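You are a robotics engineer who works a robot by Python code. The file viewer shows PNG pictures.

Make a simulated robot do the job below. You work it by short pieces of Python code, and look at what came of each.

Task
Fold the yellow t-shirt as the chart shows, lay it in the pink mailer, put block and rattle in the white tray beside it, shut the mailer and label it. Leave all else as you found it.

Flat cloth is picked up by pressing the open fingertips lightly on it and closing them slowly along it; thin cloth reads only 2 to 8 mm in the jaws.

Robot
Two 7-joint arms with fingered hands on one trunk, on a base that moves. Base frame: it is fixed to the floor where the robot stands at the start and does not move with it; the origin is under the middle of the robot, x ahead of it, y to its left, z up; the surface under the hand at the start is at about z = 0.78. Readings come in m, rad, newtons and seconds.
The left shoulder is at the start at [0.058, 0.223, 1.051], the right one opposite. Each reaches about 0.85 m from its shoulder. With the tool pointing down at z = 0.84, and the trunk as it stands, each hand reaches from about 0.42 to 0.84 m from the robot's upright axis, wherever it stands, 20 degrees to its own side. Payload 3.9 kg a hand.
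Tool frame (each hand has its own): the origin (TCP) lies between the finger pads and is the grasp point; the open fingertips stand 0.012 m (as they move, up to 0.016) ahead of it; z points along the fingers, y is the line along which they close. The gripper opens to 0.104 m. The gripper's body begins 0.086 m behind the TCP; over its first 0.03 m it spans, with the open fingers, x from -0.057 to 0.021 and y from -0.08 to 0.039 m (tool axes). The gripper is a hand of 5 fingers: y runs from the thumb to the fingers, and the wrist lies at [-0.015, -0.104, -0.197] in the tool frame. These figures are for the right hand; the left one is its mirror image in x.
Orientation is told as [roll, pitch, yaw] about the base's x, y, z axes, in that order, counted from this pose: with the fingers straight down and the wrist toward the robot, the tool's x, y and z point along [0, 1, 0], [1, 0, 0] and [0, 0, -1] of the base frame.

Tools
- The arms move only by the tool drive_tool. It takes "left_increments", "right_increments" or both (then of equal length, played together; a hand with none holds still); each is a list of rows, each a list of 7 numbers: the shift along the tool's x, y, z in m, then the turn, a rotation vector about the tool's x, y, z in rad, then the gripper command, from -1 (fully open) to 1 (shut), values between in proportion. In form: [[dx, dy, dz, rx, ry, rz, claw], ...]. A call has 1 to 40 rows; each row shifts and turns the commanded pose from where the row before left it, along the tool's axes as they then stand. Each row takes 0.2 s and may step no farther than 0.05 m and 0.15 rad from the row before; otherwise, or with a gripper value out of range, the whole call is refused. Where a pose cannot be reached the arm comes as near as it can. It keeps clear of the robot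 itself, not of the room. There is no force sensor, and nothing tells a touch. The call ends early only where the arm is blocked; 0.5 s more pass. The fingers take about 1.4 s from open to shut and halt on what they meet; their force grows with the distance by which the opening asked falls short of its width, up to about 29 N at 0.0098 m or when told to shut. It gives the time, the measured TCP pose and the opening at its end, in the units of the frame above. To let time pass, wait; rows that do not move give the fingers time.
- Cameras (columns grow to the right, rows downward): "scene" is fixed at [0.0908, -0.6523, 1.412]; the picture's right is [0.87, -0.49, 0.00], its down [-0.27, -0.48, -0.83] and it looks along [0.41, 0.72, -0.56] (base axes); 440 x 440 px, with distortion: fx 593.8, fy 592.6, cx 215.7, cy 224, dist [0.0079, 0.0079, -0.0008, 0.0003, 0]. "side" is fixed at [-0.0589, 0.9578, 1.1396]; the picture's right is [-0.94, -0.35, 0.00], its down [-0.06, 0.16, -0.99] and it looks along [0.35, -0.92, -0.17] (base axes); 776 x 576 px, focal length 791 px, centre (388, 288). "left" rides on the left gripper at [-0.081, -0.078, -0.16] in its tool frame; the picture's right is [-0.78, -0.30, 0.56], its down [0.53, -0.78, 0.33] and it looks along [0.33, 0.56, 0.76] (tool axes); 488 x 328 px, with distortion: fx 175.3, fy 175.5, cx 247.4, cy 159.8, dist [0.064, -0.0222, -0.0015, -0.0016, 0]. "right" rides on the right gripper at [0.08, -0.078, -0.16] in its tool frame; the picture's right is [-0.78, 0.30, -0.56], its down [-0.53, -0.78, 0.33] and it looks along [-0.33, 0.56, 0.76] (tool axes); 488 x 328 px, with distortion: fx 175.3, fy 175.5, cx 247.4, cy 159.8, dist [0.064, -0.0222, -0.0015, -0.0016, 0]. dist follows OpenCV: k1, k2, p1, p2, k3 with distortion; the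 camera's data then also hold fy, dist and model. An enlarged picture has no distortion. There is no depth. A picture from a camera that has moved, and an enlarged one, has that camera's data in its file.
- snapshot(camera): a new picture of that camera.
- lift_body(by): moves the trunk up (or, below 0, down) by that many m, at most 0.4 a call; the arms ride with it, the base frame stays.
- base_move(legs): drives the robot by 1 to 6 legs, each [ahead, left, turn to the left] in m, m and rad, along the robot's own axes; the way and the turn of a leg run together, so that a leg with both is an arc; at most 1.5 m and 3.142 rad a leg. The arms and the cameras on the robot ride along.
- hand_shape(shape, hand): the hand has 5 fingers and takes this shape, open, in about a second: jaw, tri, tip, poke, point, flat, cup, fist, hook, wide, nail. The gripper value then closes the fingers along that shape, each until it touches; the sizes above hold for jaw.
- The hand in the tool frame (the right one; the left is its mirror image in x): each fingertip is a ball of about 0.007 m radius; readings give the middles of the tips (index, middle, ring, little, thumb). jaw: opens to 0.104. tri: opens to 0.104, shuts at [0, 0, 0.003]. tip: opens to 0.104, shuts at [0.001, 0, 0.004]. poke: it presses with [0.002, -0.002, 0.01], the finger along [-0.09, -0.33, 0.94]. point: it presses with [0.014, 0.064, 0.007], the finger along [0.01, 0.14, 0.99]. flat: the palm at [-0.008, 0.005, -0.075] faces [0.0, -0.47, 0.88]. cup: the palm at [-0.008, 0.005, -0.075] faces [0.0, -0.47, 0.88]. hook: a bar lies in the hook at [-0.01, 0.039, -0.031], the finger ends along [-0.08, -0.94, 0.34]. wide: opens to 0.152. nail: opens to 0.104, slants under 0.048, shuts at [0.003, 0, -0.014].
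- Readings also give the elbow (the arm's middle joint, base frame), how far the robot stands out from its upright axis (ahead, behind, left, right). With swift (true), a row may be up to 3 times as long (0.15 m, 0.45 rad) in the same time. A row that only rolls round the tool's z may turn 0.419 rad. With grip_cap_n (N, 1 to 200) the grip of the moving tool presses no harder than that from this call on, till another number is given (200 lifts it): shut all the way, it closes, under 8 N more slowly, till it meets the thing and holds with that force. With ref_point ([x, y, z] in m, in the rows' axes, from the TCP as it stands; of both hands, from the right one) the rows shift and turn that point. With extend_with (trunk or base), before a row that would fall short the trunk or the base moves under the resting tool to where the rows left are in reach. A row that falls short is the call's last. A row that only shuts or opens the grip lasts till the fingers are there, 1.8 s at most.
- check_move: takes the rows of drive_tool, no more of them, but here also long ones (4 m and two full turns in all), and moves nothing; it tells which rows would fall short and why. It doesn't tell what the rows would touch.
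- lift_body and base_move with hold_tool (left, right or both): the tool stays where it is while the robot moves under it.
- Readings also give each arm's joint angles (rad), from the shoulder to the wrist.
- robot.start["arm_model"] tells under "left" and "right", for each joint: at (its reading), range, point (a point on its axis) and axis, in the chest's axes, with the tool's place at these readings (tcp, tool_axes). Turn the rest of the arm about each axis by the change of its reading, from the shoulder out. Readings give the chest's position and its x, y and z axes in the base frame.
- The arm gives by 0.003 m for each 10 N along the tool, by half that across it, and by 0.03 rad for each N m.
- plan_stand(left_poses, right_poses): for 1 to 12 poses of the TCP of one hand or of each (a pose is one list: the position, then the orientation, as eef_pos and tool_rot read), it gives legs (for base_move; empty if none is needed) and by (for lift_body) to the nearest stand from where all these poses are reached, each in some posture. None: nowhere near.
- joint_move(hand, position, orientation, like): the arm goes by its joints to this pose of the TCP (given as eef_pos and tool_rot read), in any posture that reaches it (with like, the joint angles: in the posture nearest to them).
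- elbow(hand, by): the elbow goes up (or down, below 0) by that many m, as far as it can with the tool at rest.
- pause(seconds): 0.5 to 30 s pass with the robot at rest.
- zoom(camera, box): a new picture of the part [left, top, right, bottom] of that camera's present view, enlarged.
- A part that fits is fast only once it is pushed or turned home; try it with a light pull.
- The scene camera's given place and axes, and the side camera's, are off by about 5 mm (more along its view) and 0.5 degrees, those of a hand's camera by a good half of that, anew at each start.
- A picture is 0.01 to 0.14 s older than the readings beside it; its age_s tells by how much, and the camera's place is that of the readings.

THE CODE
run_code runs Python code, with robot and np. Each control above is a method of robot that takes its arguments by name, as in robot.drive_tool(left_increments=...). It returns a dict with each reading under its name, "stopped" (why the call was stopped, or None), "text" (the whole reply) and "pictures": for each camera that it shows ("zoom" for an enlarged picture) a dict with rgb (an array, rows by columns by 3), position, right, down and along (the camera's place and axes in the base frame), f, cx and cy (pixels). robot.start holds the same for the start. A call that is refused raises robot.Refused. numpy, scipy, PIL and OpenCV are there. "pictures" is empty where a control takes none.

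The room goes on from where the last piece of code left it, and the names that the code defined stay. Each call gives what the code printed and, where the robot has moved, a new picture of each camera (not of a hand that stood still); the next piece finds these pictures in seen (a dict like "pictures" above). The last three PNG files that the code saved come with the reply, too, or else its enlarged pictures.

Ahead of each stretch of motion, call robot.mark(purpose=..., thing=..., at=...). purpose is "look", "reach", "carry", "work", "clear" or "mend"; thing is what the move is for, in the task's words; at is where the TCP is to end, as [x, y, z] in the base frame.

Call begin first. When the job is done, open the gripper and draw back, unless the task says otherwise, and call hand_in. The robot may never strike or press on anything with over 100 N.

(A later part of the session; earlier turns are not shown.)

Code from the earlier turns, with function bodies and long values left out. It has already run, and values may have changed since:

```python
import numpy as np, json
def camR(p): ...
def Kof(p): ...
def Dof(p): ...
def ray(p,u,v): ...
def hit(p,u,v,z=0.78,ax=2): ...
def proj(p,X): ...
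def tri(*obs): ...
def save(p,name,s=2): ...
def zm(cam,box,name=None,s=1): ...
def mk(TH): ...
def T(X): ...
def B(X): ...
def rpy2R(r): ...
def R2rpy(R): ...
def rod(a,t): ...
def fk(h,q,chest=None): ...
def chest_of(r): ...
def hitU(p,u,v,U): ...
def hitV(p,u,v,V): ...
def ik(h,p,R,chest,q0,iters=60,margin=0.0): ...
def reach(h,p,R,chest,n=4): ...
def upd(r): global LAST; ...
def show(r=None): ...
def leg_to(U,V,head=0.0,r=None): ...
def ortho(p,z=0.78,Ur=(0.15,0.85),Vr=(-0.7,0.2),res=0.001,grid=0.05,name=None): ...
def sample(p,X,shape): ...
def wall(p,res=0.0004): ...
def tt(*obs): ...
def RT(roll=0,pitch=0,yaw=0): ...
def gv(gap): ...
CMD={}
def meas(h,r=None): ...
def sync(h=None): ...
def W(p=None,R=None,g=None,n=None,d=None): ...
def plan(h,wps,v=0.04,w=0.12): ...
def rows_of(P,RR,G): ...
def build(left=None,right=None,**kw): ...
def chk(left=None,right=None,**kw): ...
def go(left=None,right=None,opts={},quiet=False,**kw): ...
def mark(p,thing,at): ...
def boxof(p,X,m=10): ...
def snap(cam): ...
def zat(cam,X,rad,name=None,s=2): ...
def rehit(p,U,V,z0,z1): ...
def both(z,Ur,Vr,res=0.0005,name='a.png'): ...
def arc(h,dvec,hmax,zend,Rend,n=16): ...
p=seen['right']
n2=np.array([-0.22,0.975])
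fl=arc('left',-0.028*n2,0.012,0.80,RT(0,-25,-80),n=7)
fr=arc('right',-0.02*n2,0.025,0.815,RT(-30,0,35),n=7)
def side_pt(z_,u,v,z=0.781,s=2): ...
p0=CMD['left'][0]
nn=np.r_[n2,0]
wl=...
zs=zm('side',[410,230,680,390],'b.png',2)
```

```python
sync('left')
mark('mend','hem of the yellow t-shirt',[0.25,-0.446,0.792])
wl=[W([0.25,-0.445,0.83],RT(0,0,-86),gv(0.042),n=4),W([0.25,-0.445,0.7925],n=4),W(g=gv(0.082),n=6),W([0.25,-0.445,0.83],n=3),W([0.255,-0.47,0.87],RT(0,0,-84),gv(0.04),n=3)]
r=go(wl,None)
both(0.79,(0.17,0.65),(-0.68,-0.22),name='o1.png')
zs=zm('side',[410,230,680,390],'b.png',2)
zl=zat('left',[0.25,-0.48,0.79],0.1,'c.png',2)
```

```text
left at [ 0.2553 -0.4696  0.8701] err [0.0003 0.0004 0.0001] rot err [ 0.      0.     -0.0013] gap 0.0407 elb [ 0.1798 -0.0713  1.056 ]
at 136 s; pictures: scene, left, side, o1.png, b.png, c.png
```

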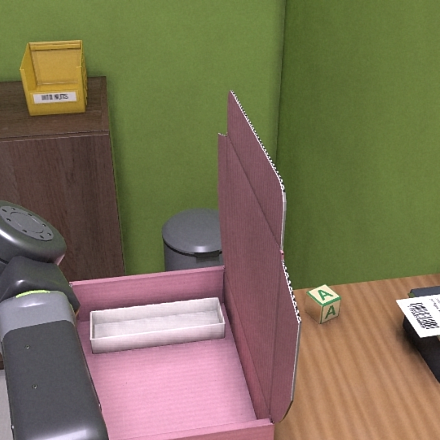

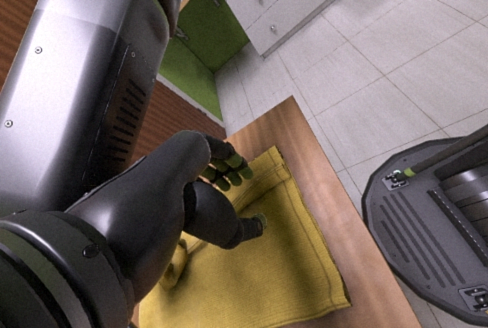

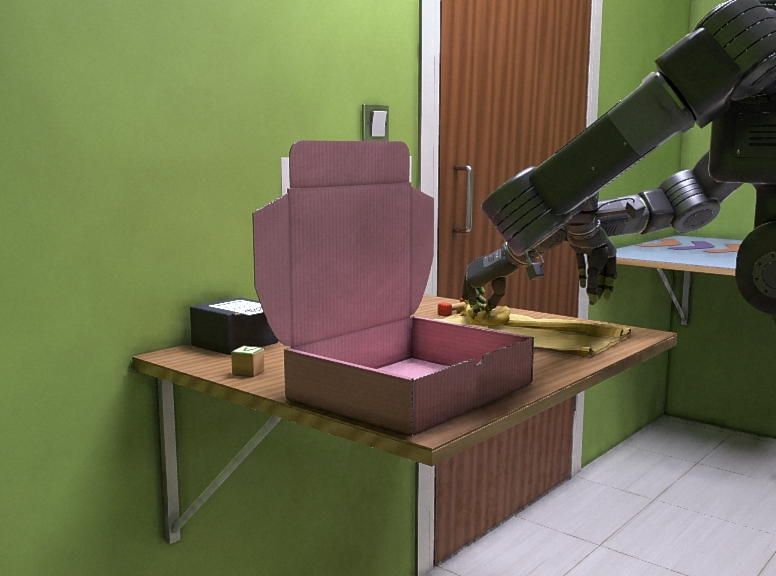

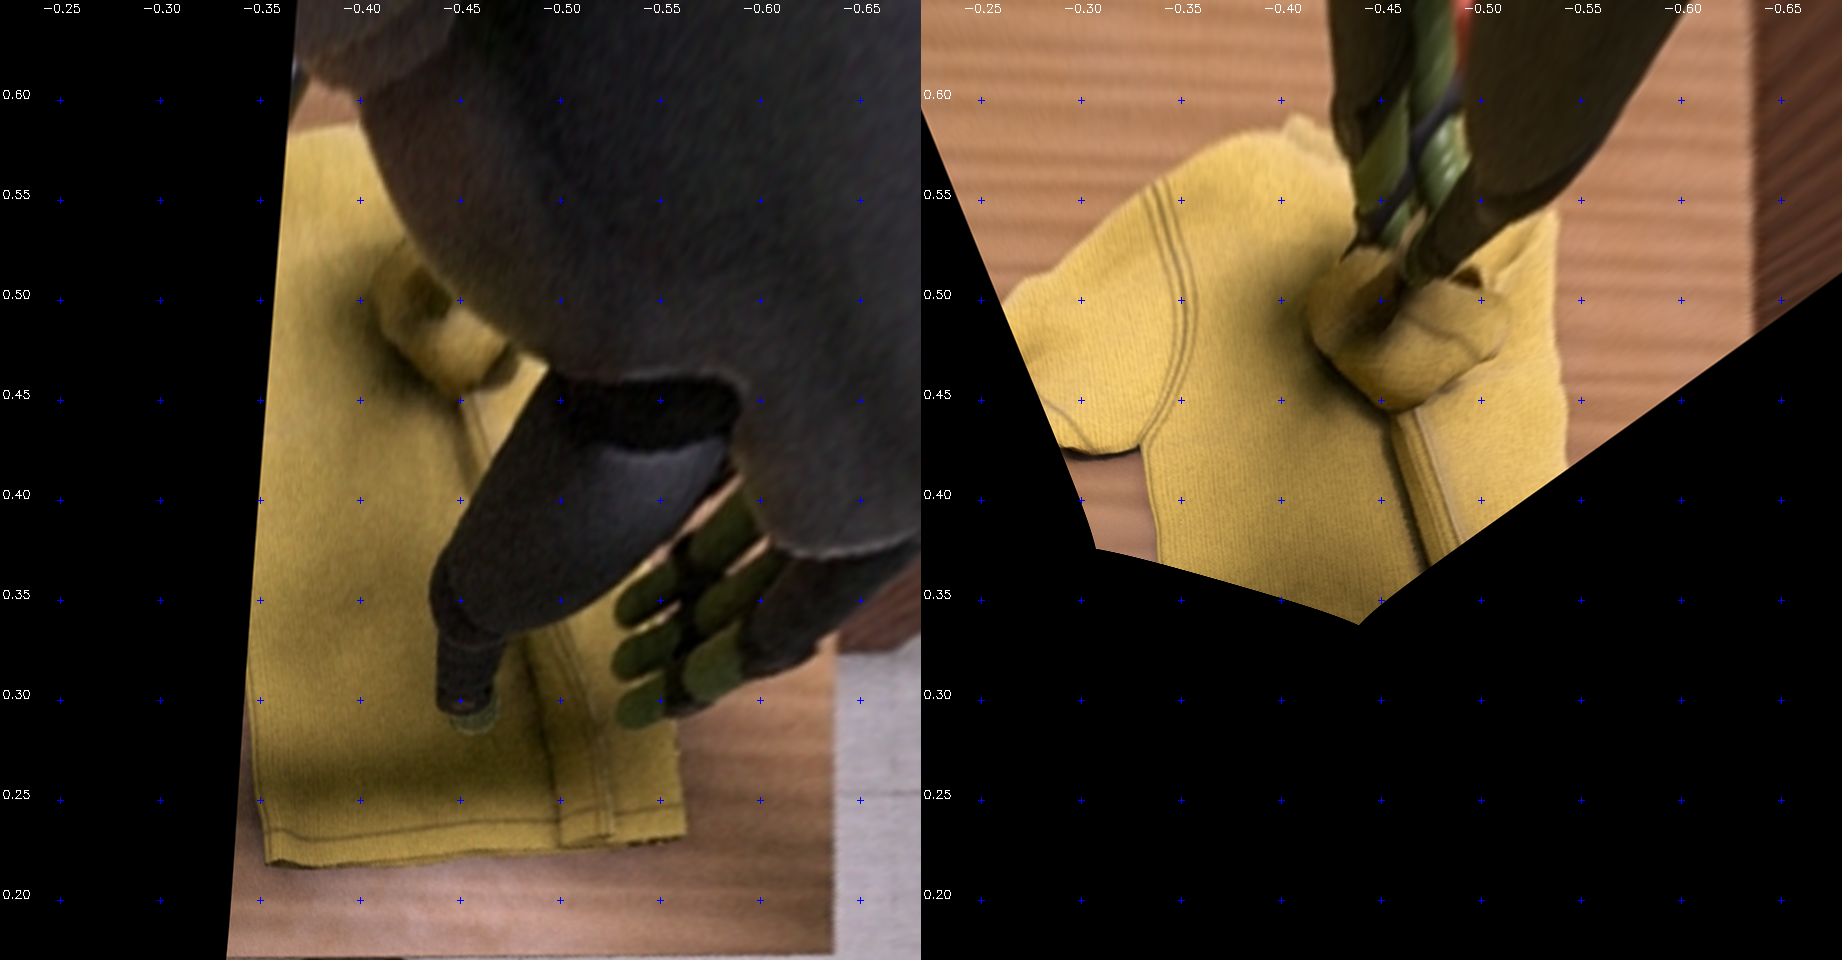

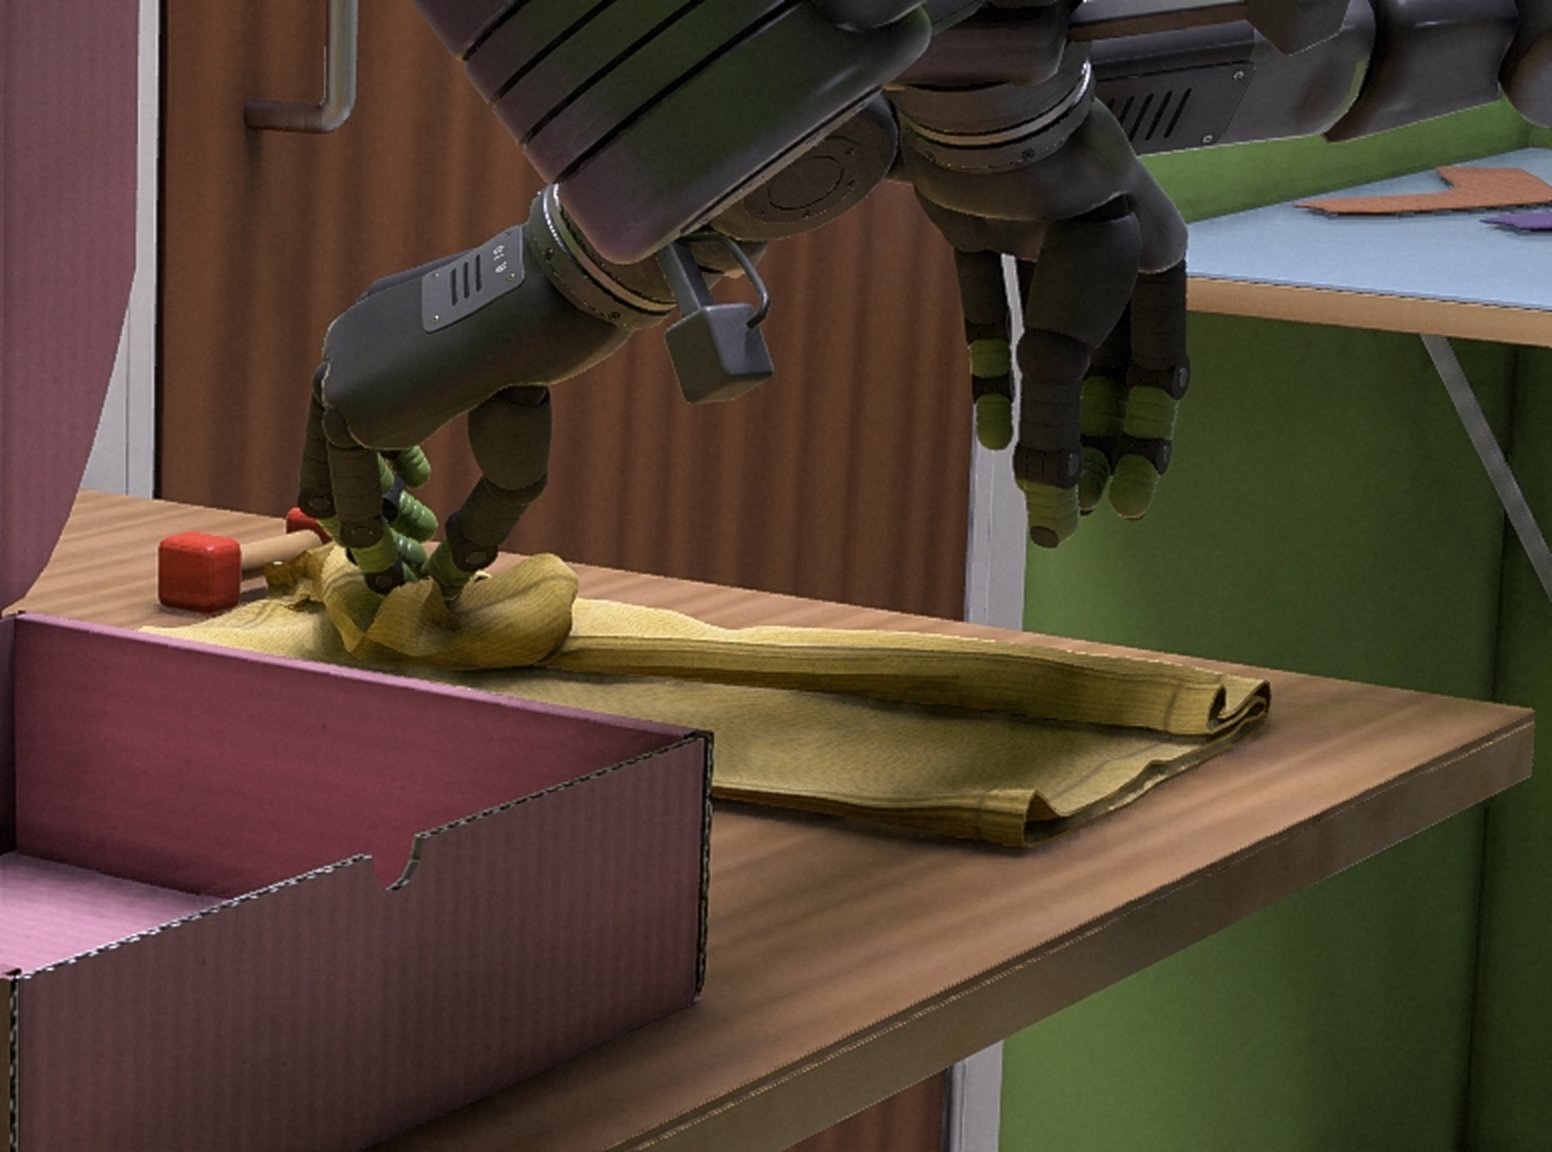

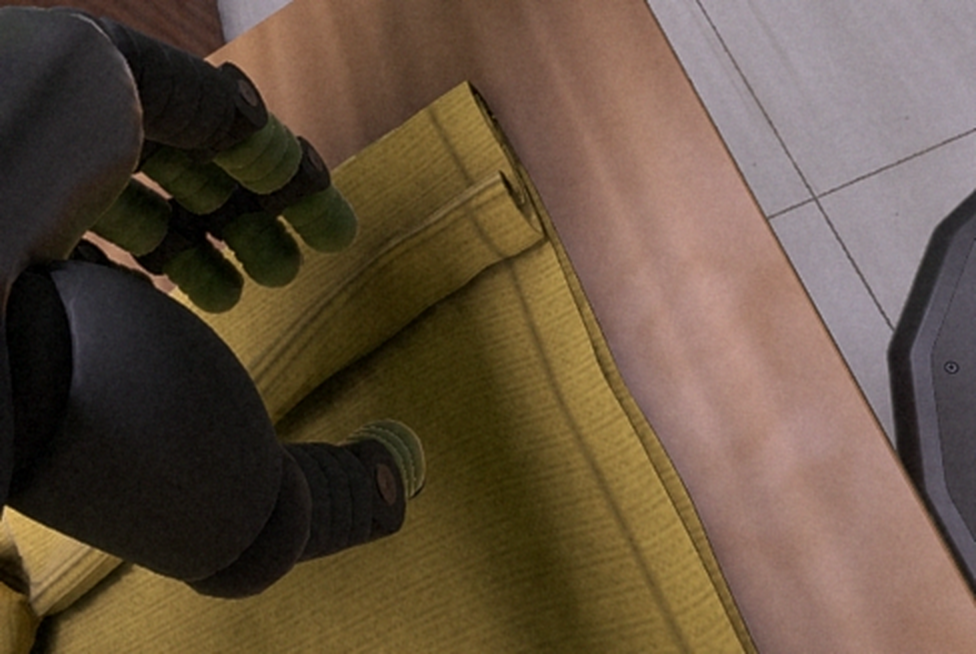

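```python
mark('work','right sleeve of the yellow t-shirt',[0.483,-0.398,0.808])
wl=[W([0.225,-0.30,0.89],RT(0,0,-80),gv(0.032),n=7),W(n=3)]
wr=[W(n=2),W([0.49,-0.43,0.83],RT(-20,0,10),n=4),W([0.483,-0.398,0.81],RT(-12,0,-15),n=4)]
pl=chk(wl,wr)
r=go(wl,wr)
both(0.79,(0.17,0.65),(-0.68,-0.22),name='o1.png')
zs=zm('side',[410,230,680,390],'b.png',2)
```

```text
left_increments 10 max 0.0406 0.01
right_increments 10 max 0.0128 0.117
every row is in reach
left fingertips at the last pose, as now bent (base frame): [[0.099, -0.384, 0.887], [0.116, -0.388, 0.887], [0.132, -0.39, 0.89], [0.146, -0.395, 0.903], [0.114, -0.331, 0.888]]
right fingertips at the last pose, as now bent (base frame): [[0.328, -0.538, 0.804], [0.318, -0.55, 0.809], [0.306, -0.561, 0.815], [0.3, -0.572, 0.83], [0.314, -0.535, 0.808]]
left at [ 0.2247 -0.2994  0.8903] err [-0.0003  0.0006  0.0003] rot err [-0.0016 -0.0023  0.0018] gap 0.0322 elb [0.0983 0.0811 1.114 ]
right at [ 0.4833 -0.3976  0.8089] err [ 0.0003  0.0004 -0.0011] rot err [-0.0058  0.0036  0.0034] gap 0.0 elb [ 0.1891 -0.5696  1.049 ]
at 139 s; pictures: scene, right, left, side, o1.png, b.png
```

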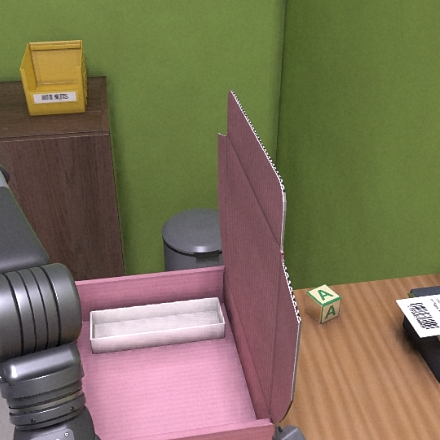

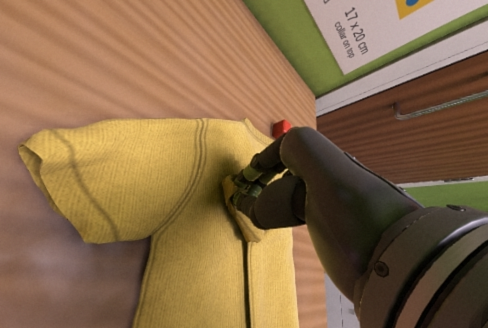

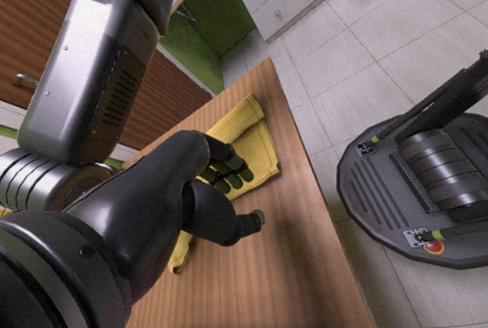

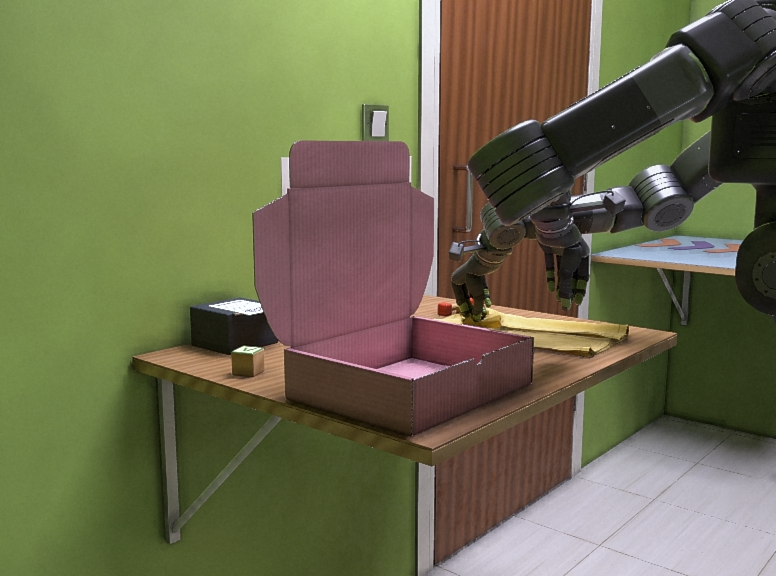

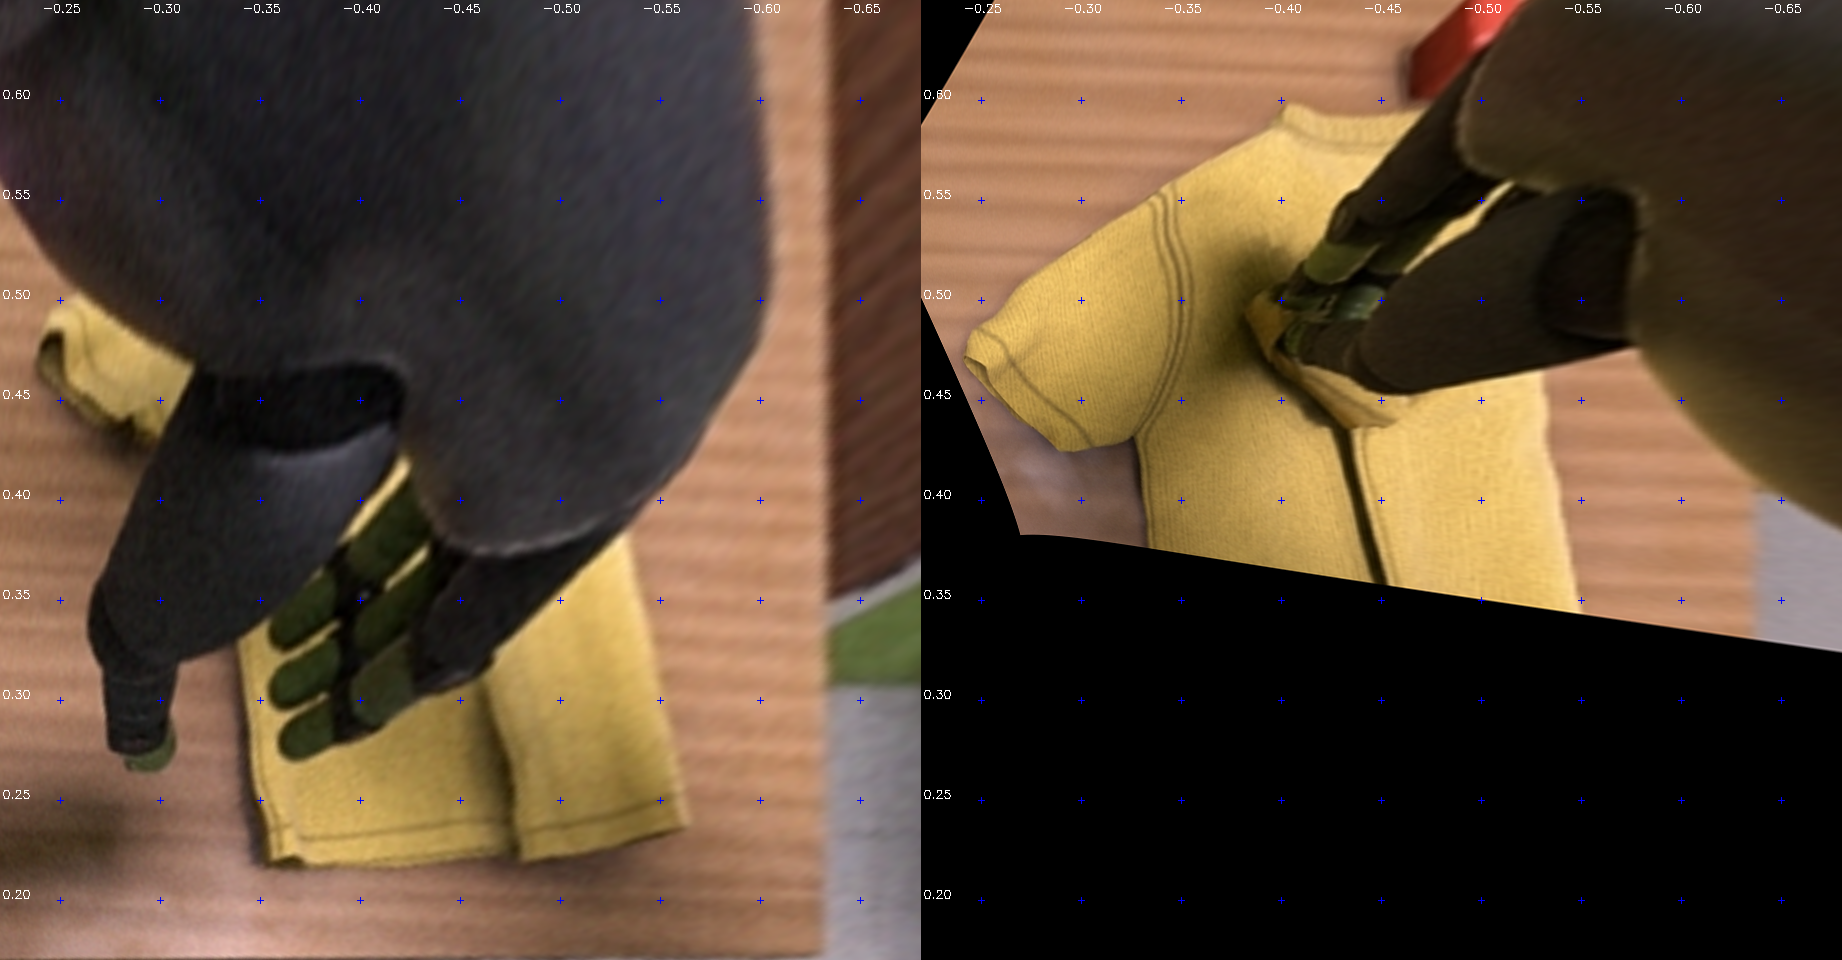

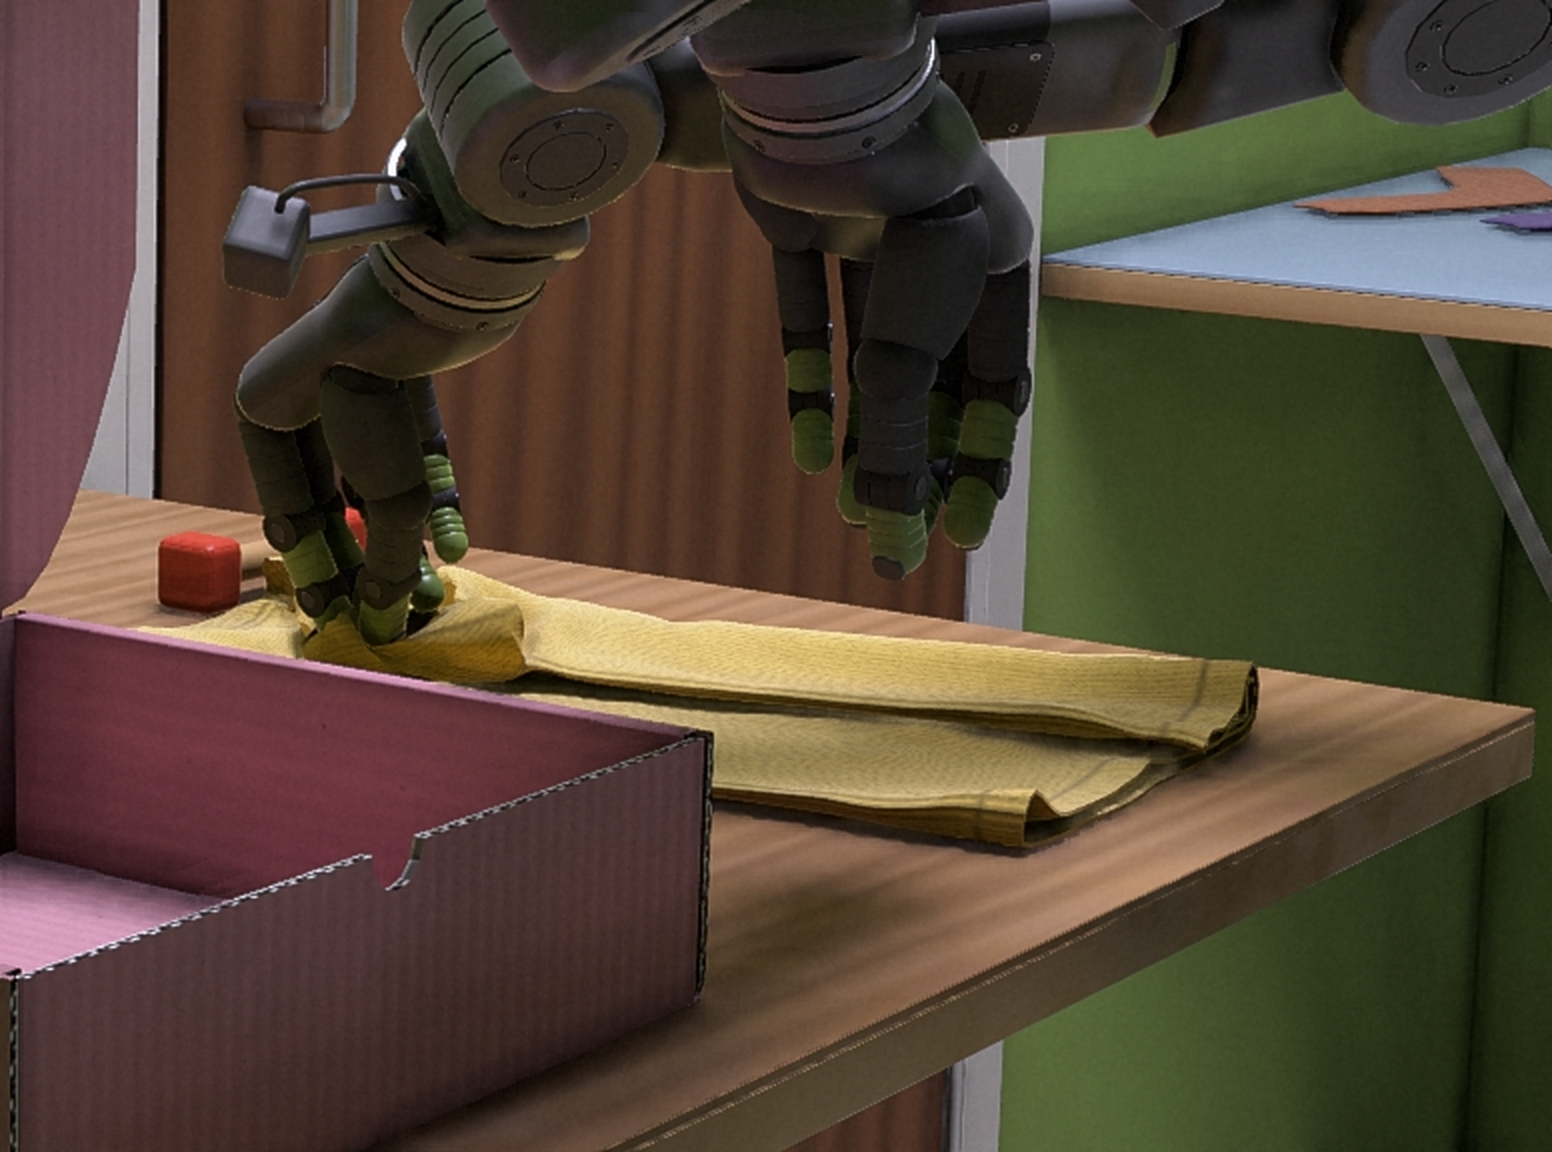

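```python
mark('mend','right side of the yellow t-shirt',[0.515,-0.668,0.803])
fr=arc('right',np.array([0.032,-0.272]),0.115,0.803,RT(0,0,5),n=16)
pl=chk(None,fr)
r=go(None,fr)
both(0.787,(0.17,0.65),(-0.70,-0.24),name='o1.png')
zs=zm('side',[410,230,680,390],'b.png',2)
```

```text
right_increments 16 max 0.0269 0.025
every row is in reach
right fingertips at the last pose, as now bent (base frame): [[0.265, -0.799, 0.798], [0.258, -0.816, 0.8], [0.251, -0.831, 0.803], [0.249, -0.847, 0.815], [0.252, -0.803, 0.801]]
right at [ 0.5155 -0.6712  0.8035] err [ 0.0005 -0.0012  0.0005] rot err [-0.0074  0.0044 -0.0017] gap 0.0 elb [ 0.1318 -0.7911  1.061 ]
at 143 s; pictures: scene, right, side, o1.png, b.png
```

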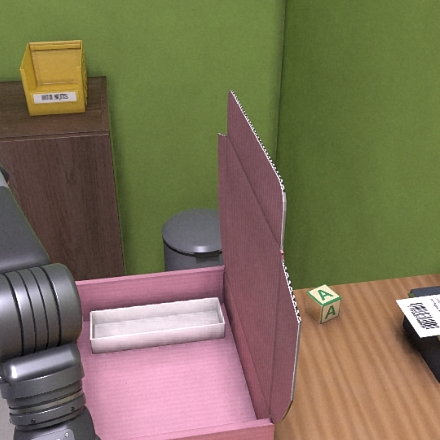

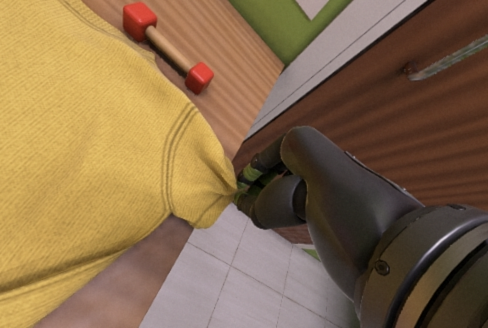

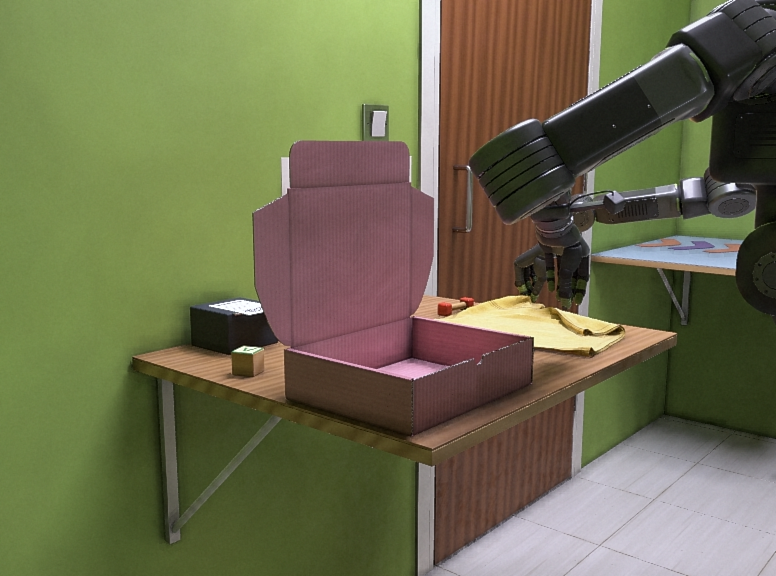

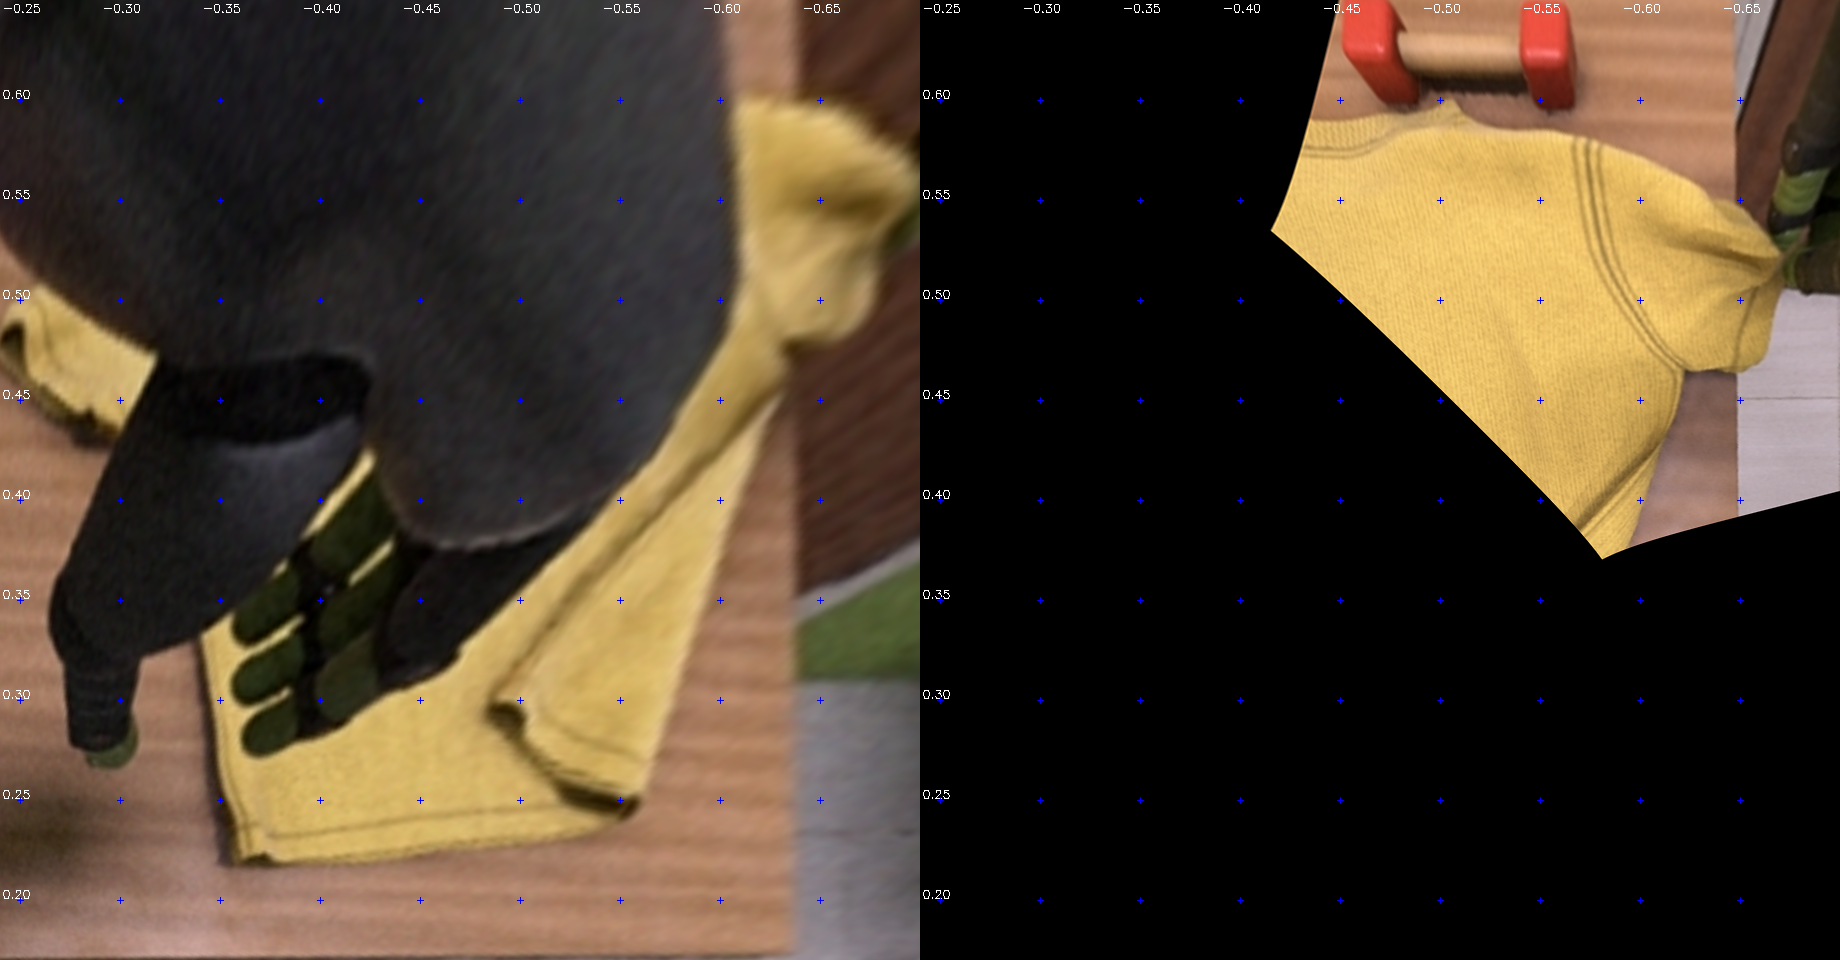

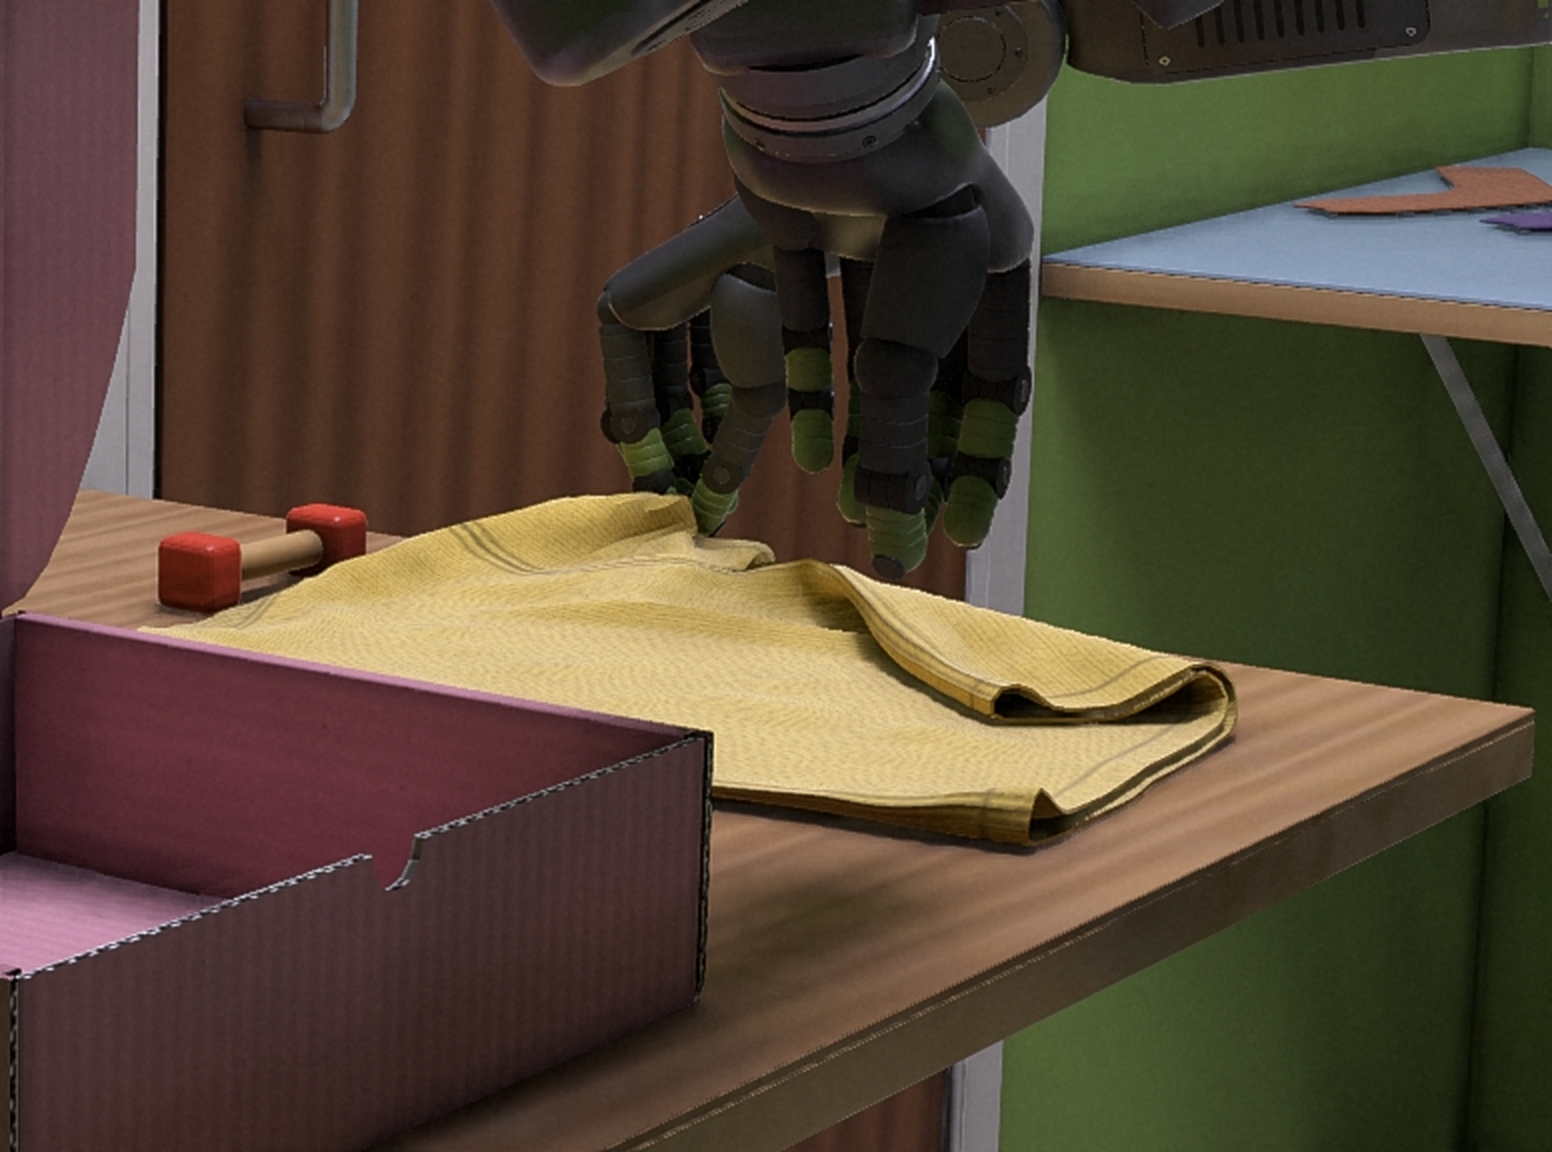

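```python
mark('work','right side of the yellow t-shirt',[0.492,-0.457,0.812])
full=arc('right',np.array([-0.023,0.213]),0.088,0.812,RT(-20,0,-5),n=14)
fr=tuple(x[:12] for x in full)
r=go(None,fr)
both(0.787,(0.17,0.65),(-0.70,-0.24),name='o1.png')
zs=zm('side',[410,230,680,390],'b.png',2)
```

```text
right at [ 0.4946 -0.4794  0.8656] err [ 0.0001  0.0008 -0.0003] rot err [-0.0066  0.0002  0.0016] gap 0.0 elb [ 0.1917 -0.6622  1.055 ]
at 146 s; pictures: scene, right, side, o1.png, b.png
```

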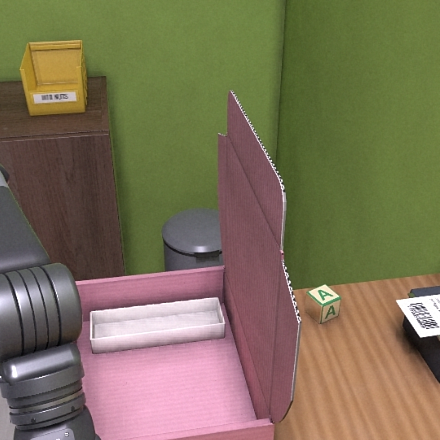

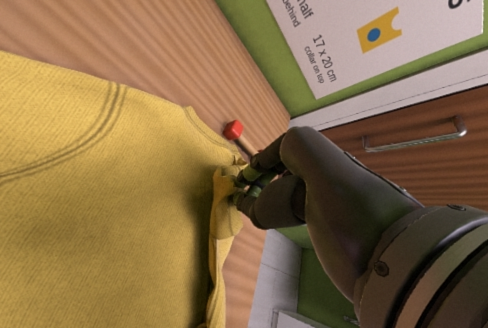

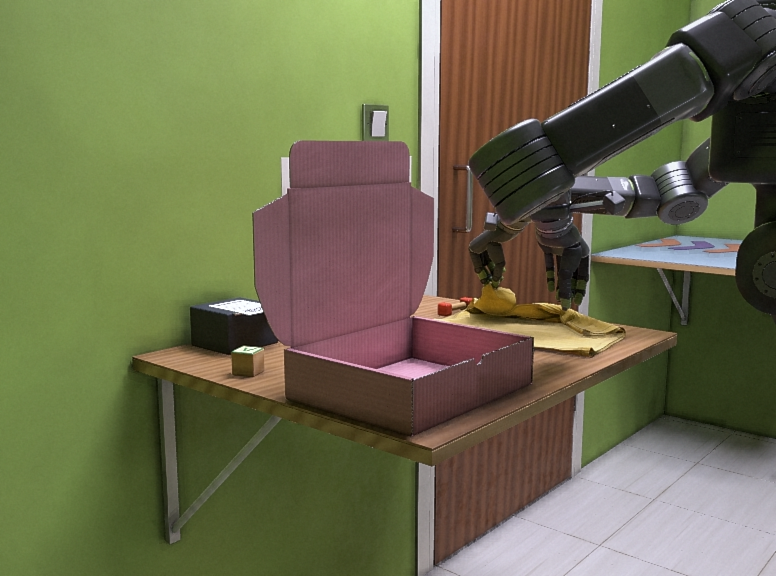

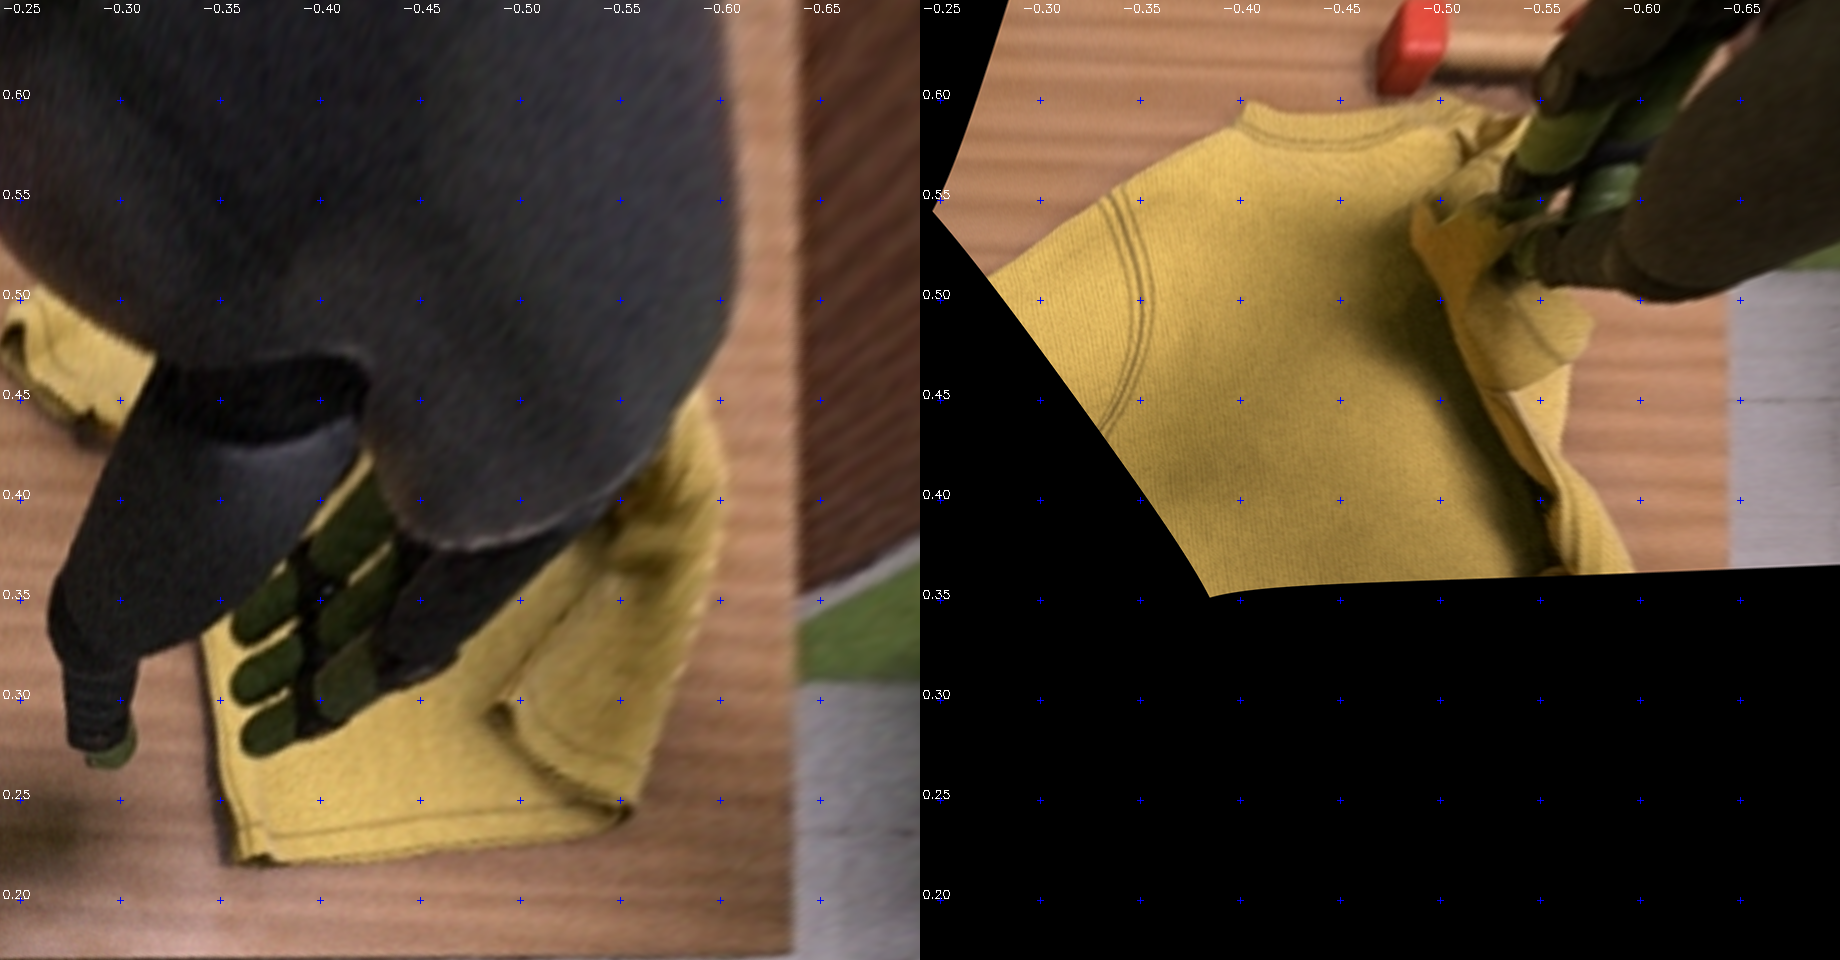

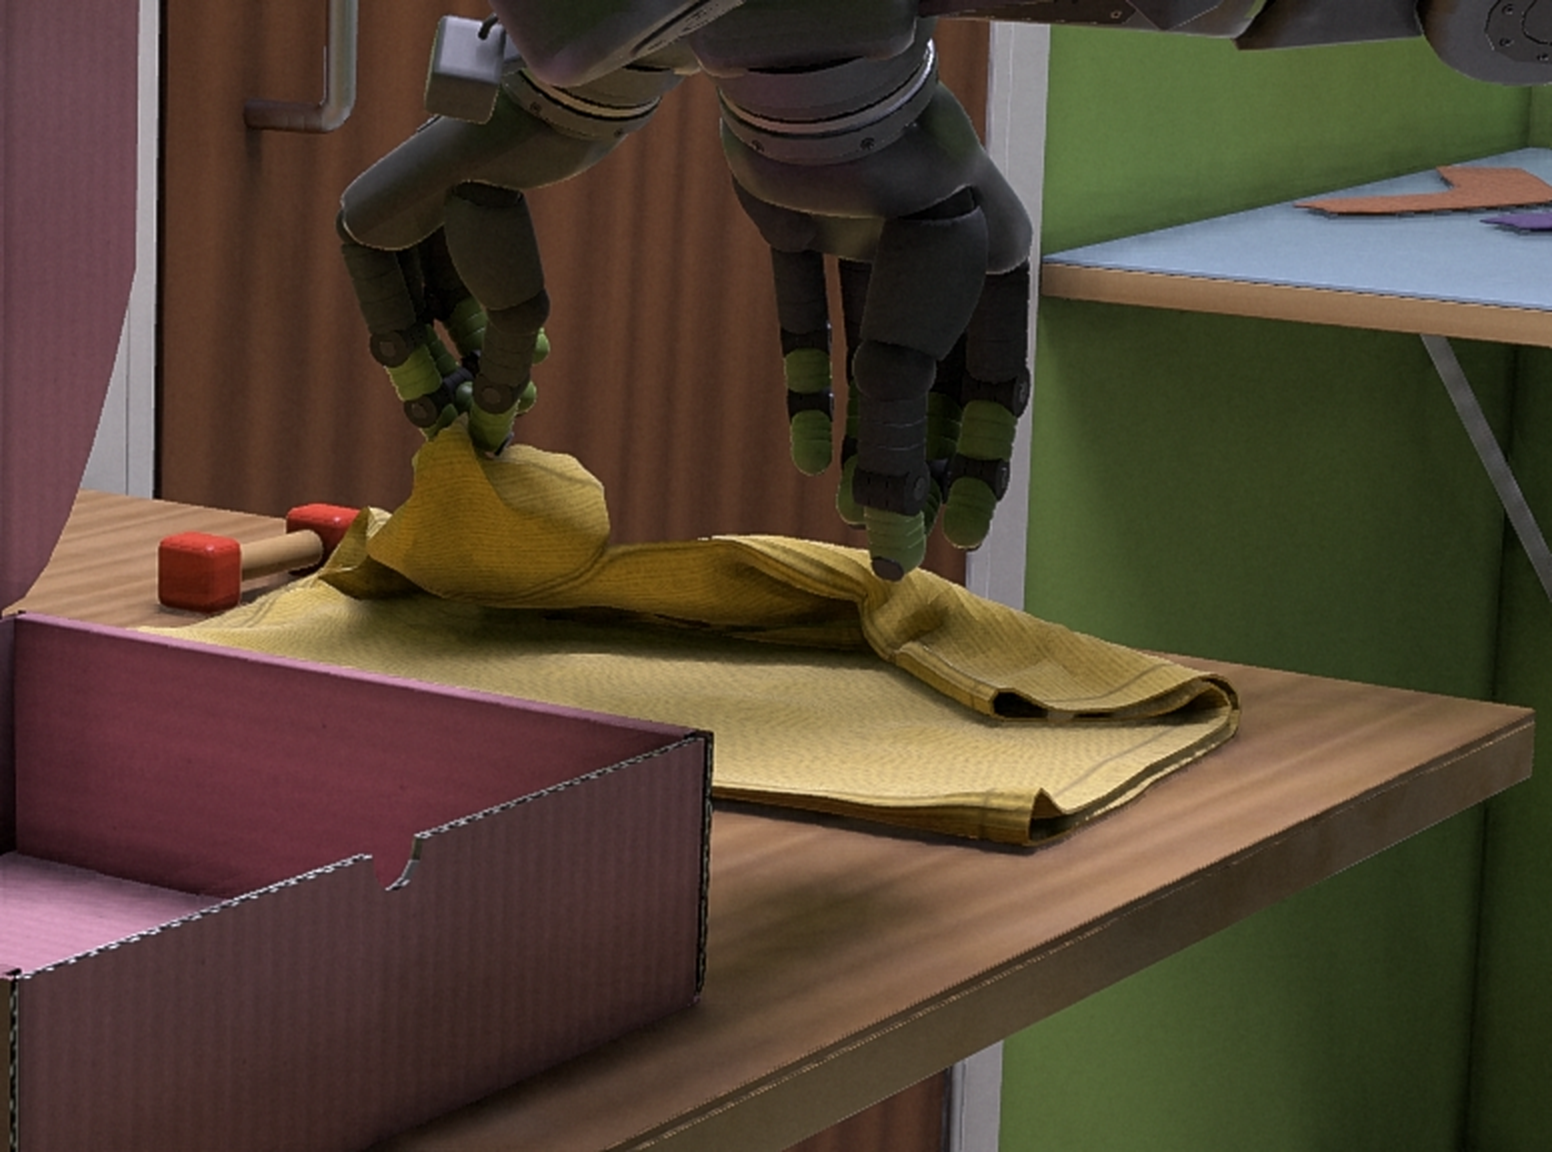

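```python
mark('mend','right hem corner of the yellow t-shirt',[0.289,-0.49,0.799])
wr=[W([0.503,-0.555,0.905],RT(-5,0,30),n=6),W(n=2)]
wl=[W([0.24,-0.34,0.885],n=3),W([0.283,-0.485,0.84],RT(0,0,-76),gv(0.04),n=5)]
pl=chk(wl,wr)
r=go(wl,wr)
zl=zat('left',[0.28,-0.51,0.79],0.07,'a.png',3);zs=zm('side',[540,290,640,365],'b.png',2)
p=snap('right');print(proj(p,B([0.29,-0.48,0.795])))
```

```text
left_increments 8 max 0.0406 0.014
right_increments 8 max 0.0235 0.1
every row is in reach
left fingertips at the last pose, as now bent (base frame): [[0.094, -0.574, 0.837], [0.111, -0.576, 0.837], [0.127, -0.578, 0.84], [0.142, -0.582, 0.853], [0.105, -0.528, 0.838]]
right fingertips at the last pose, as now bent (base frame): [[0.29, -0.684, 0.899], [0.29, -0.702, 0.904], [0.29, -0.718, 0.907], [0.295, -0.732, 0.92], [0.28, -0.693, 0.903]]
left at [ 0.2835 -0.4855  0.8407] err [ 0.0005 -0.0005  0.0007] rot err [ 0.0029 -0.0034 -0.002 ] gap 0.0396 elb [ 0.1774 -0.0913  1.045 ]
right at [ 0.5029 -0.5553  0.9045] err [-0.0001 -0.0003 -0.0005] rot err [ 0.0002  0.0001 -0.    ] gap 0.0 elb [ 0.1641 -0.7806  1.087 ]
[[-52.0649 263.4506]]
at 149 s; pictures: scene, right, left, side, a.png, b.png
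```

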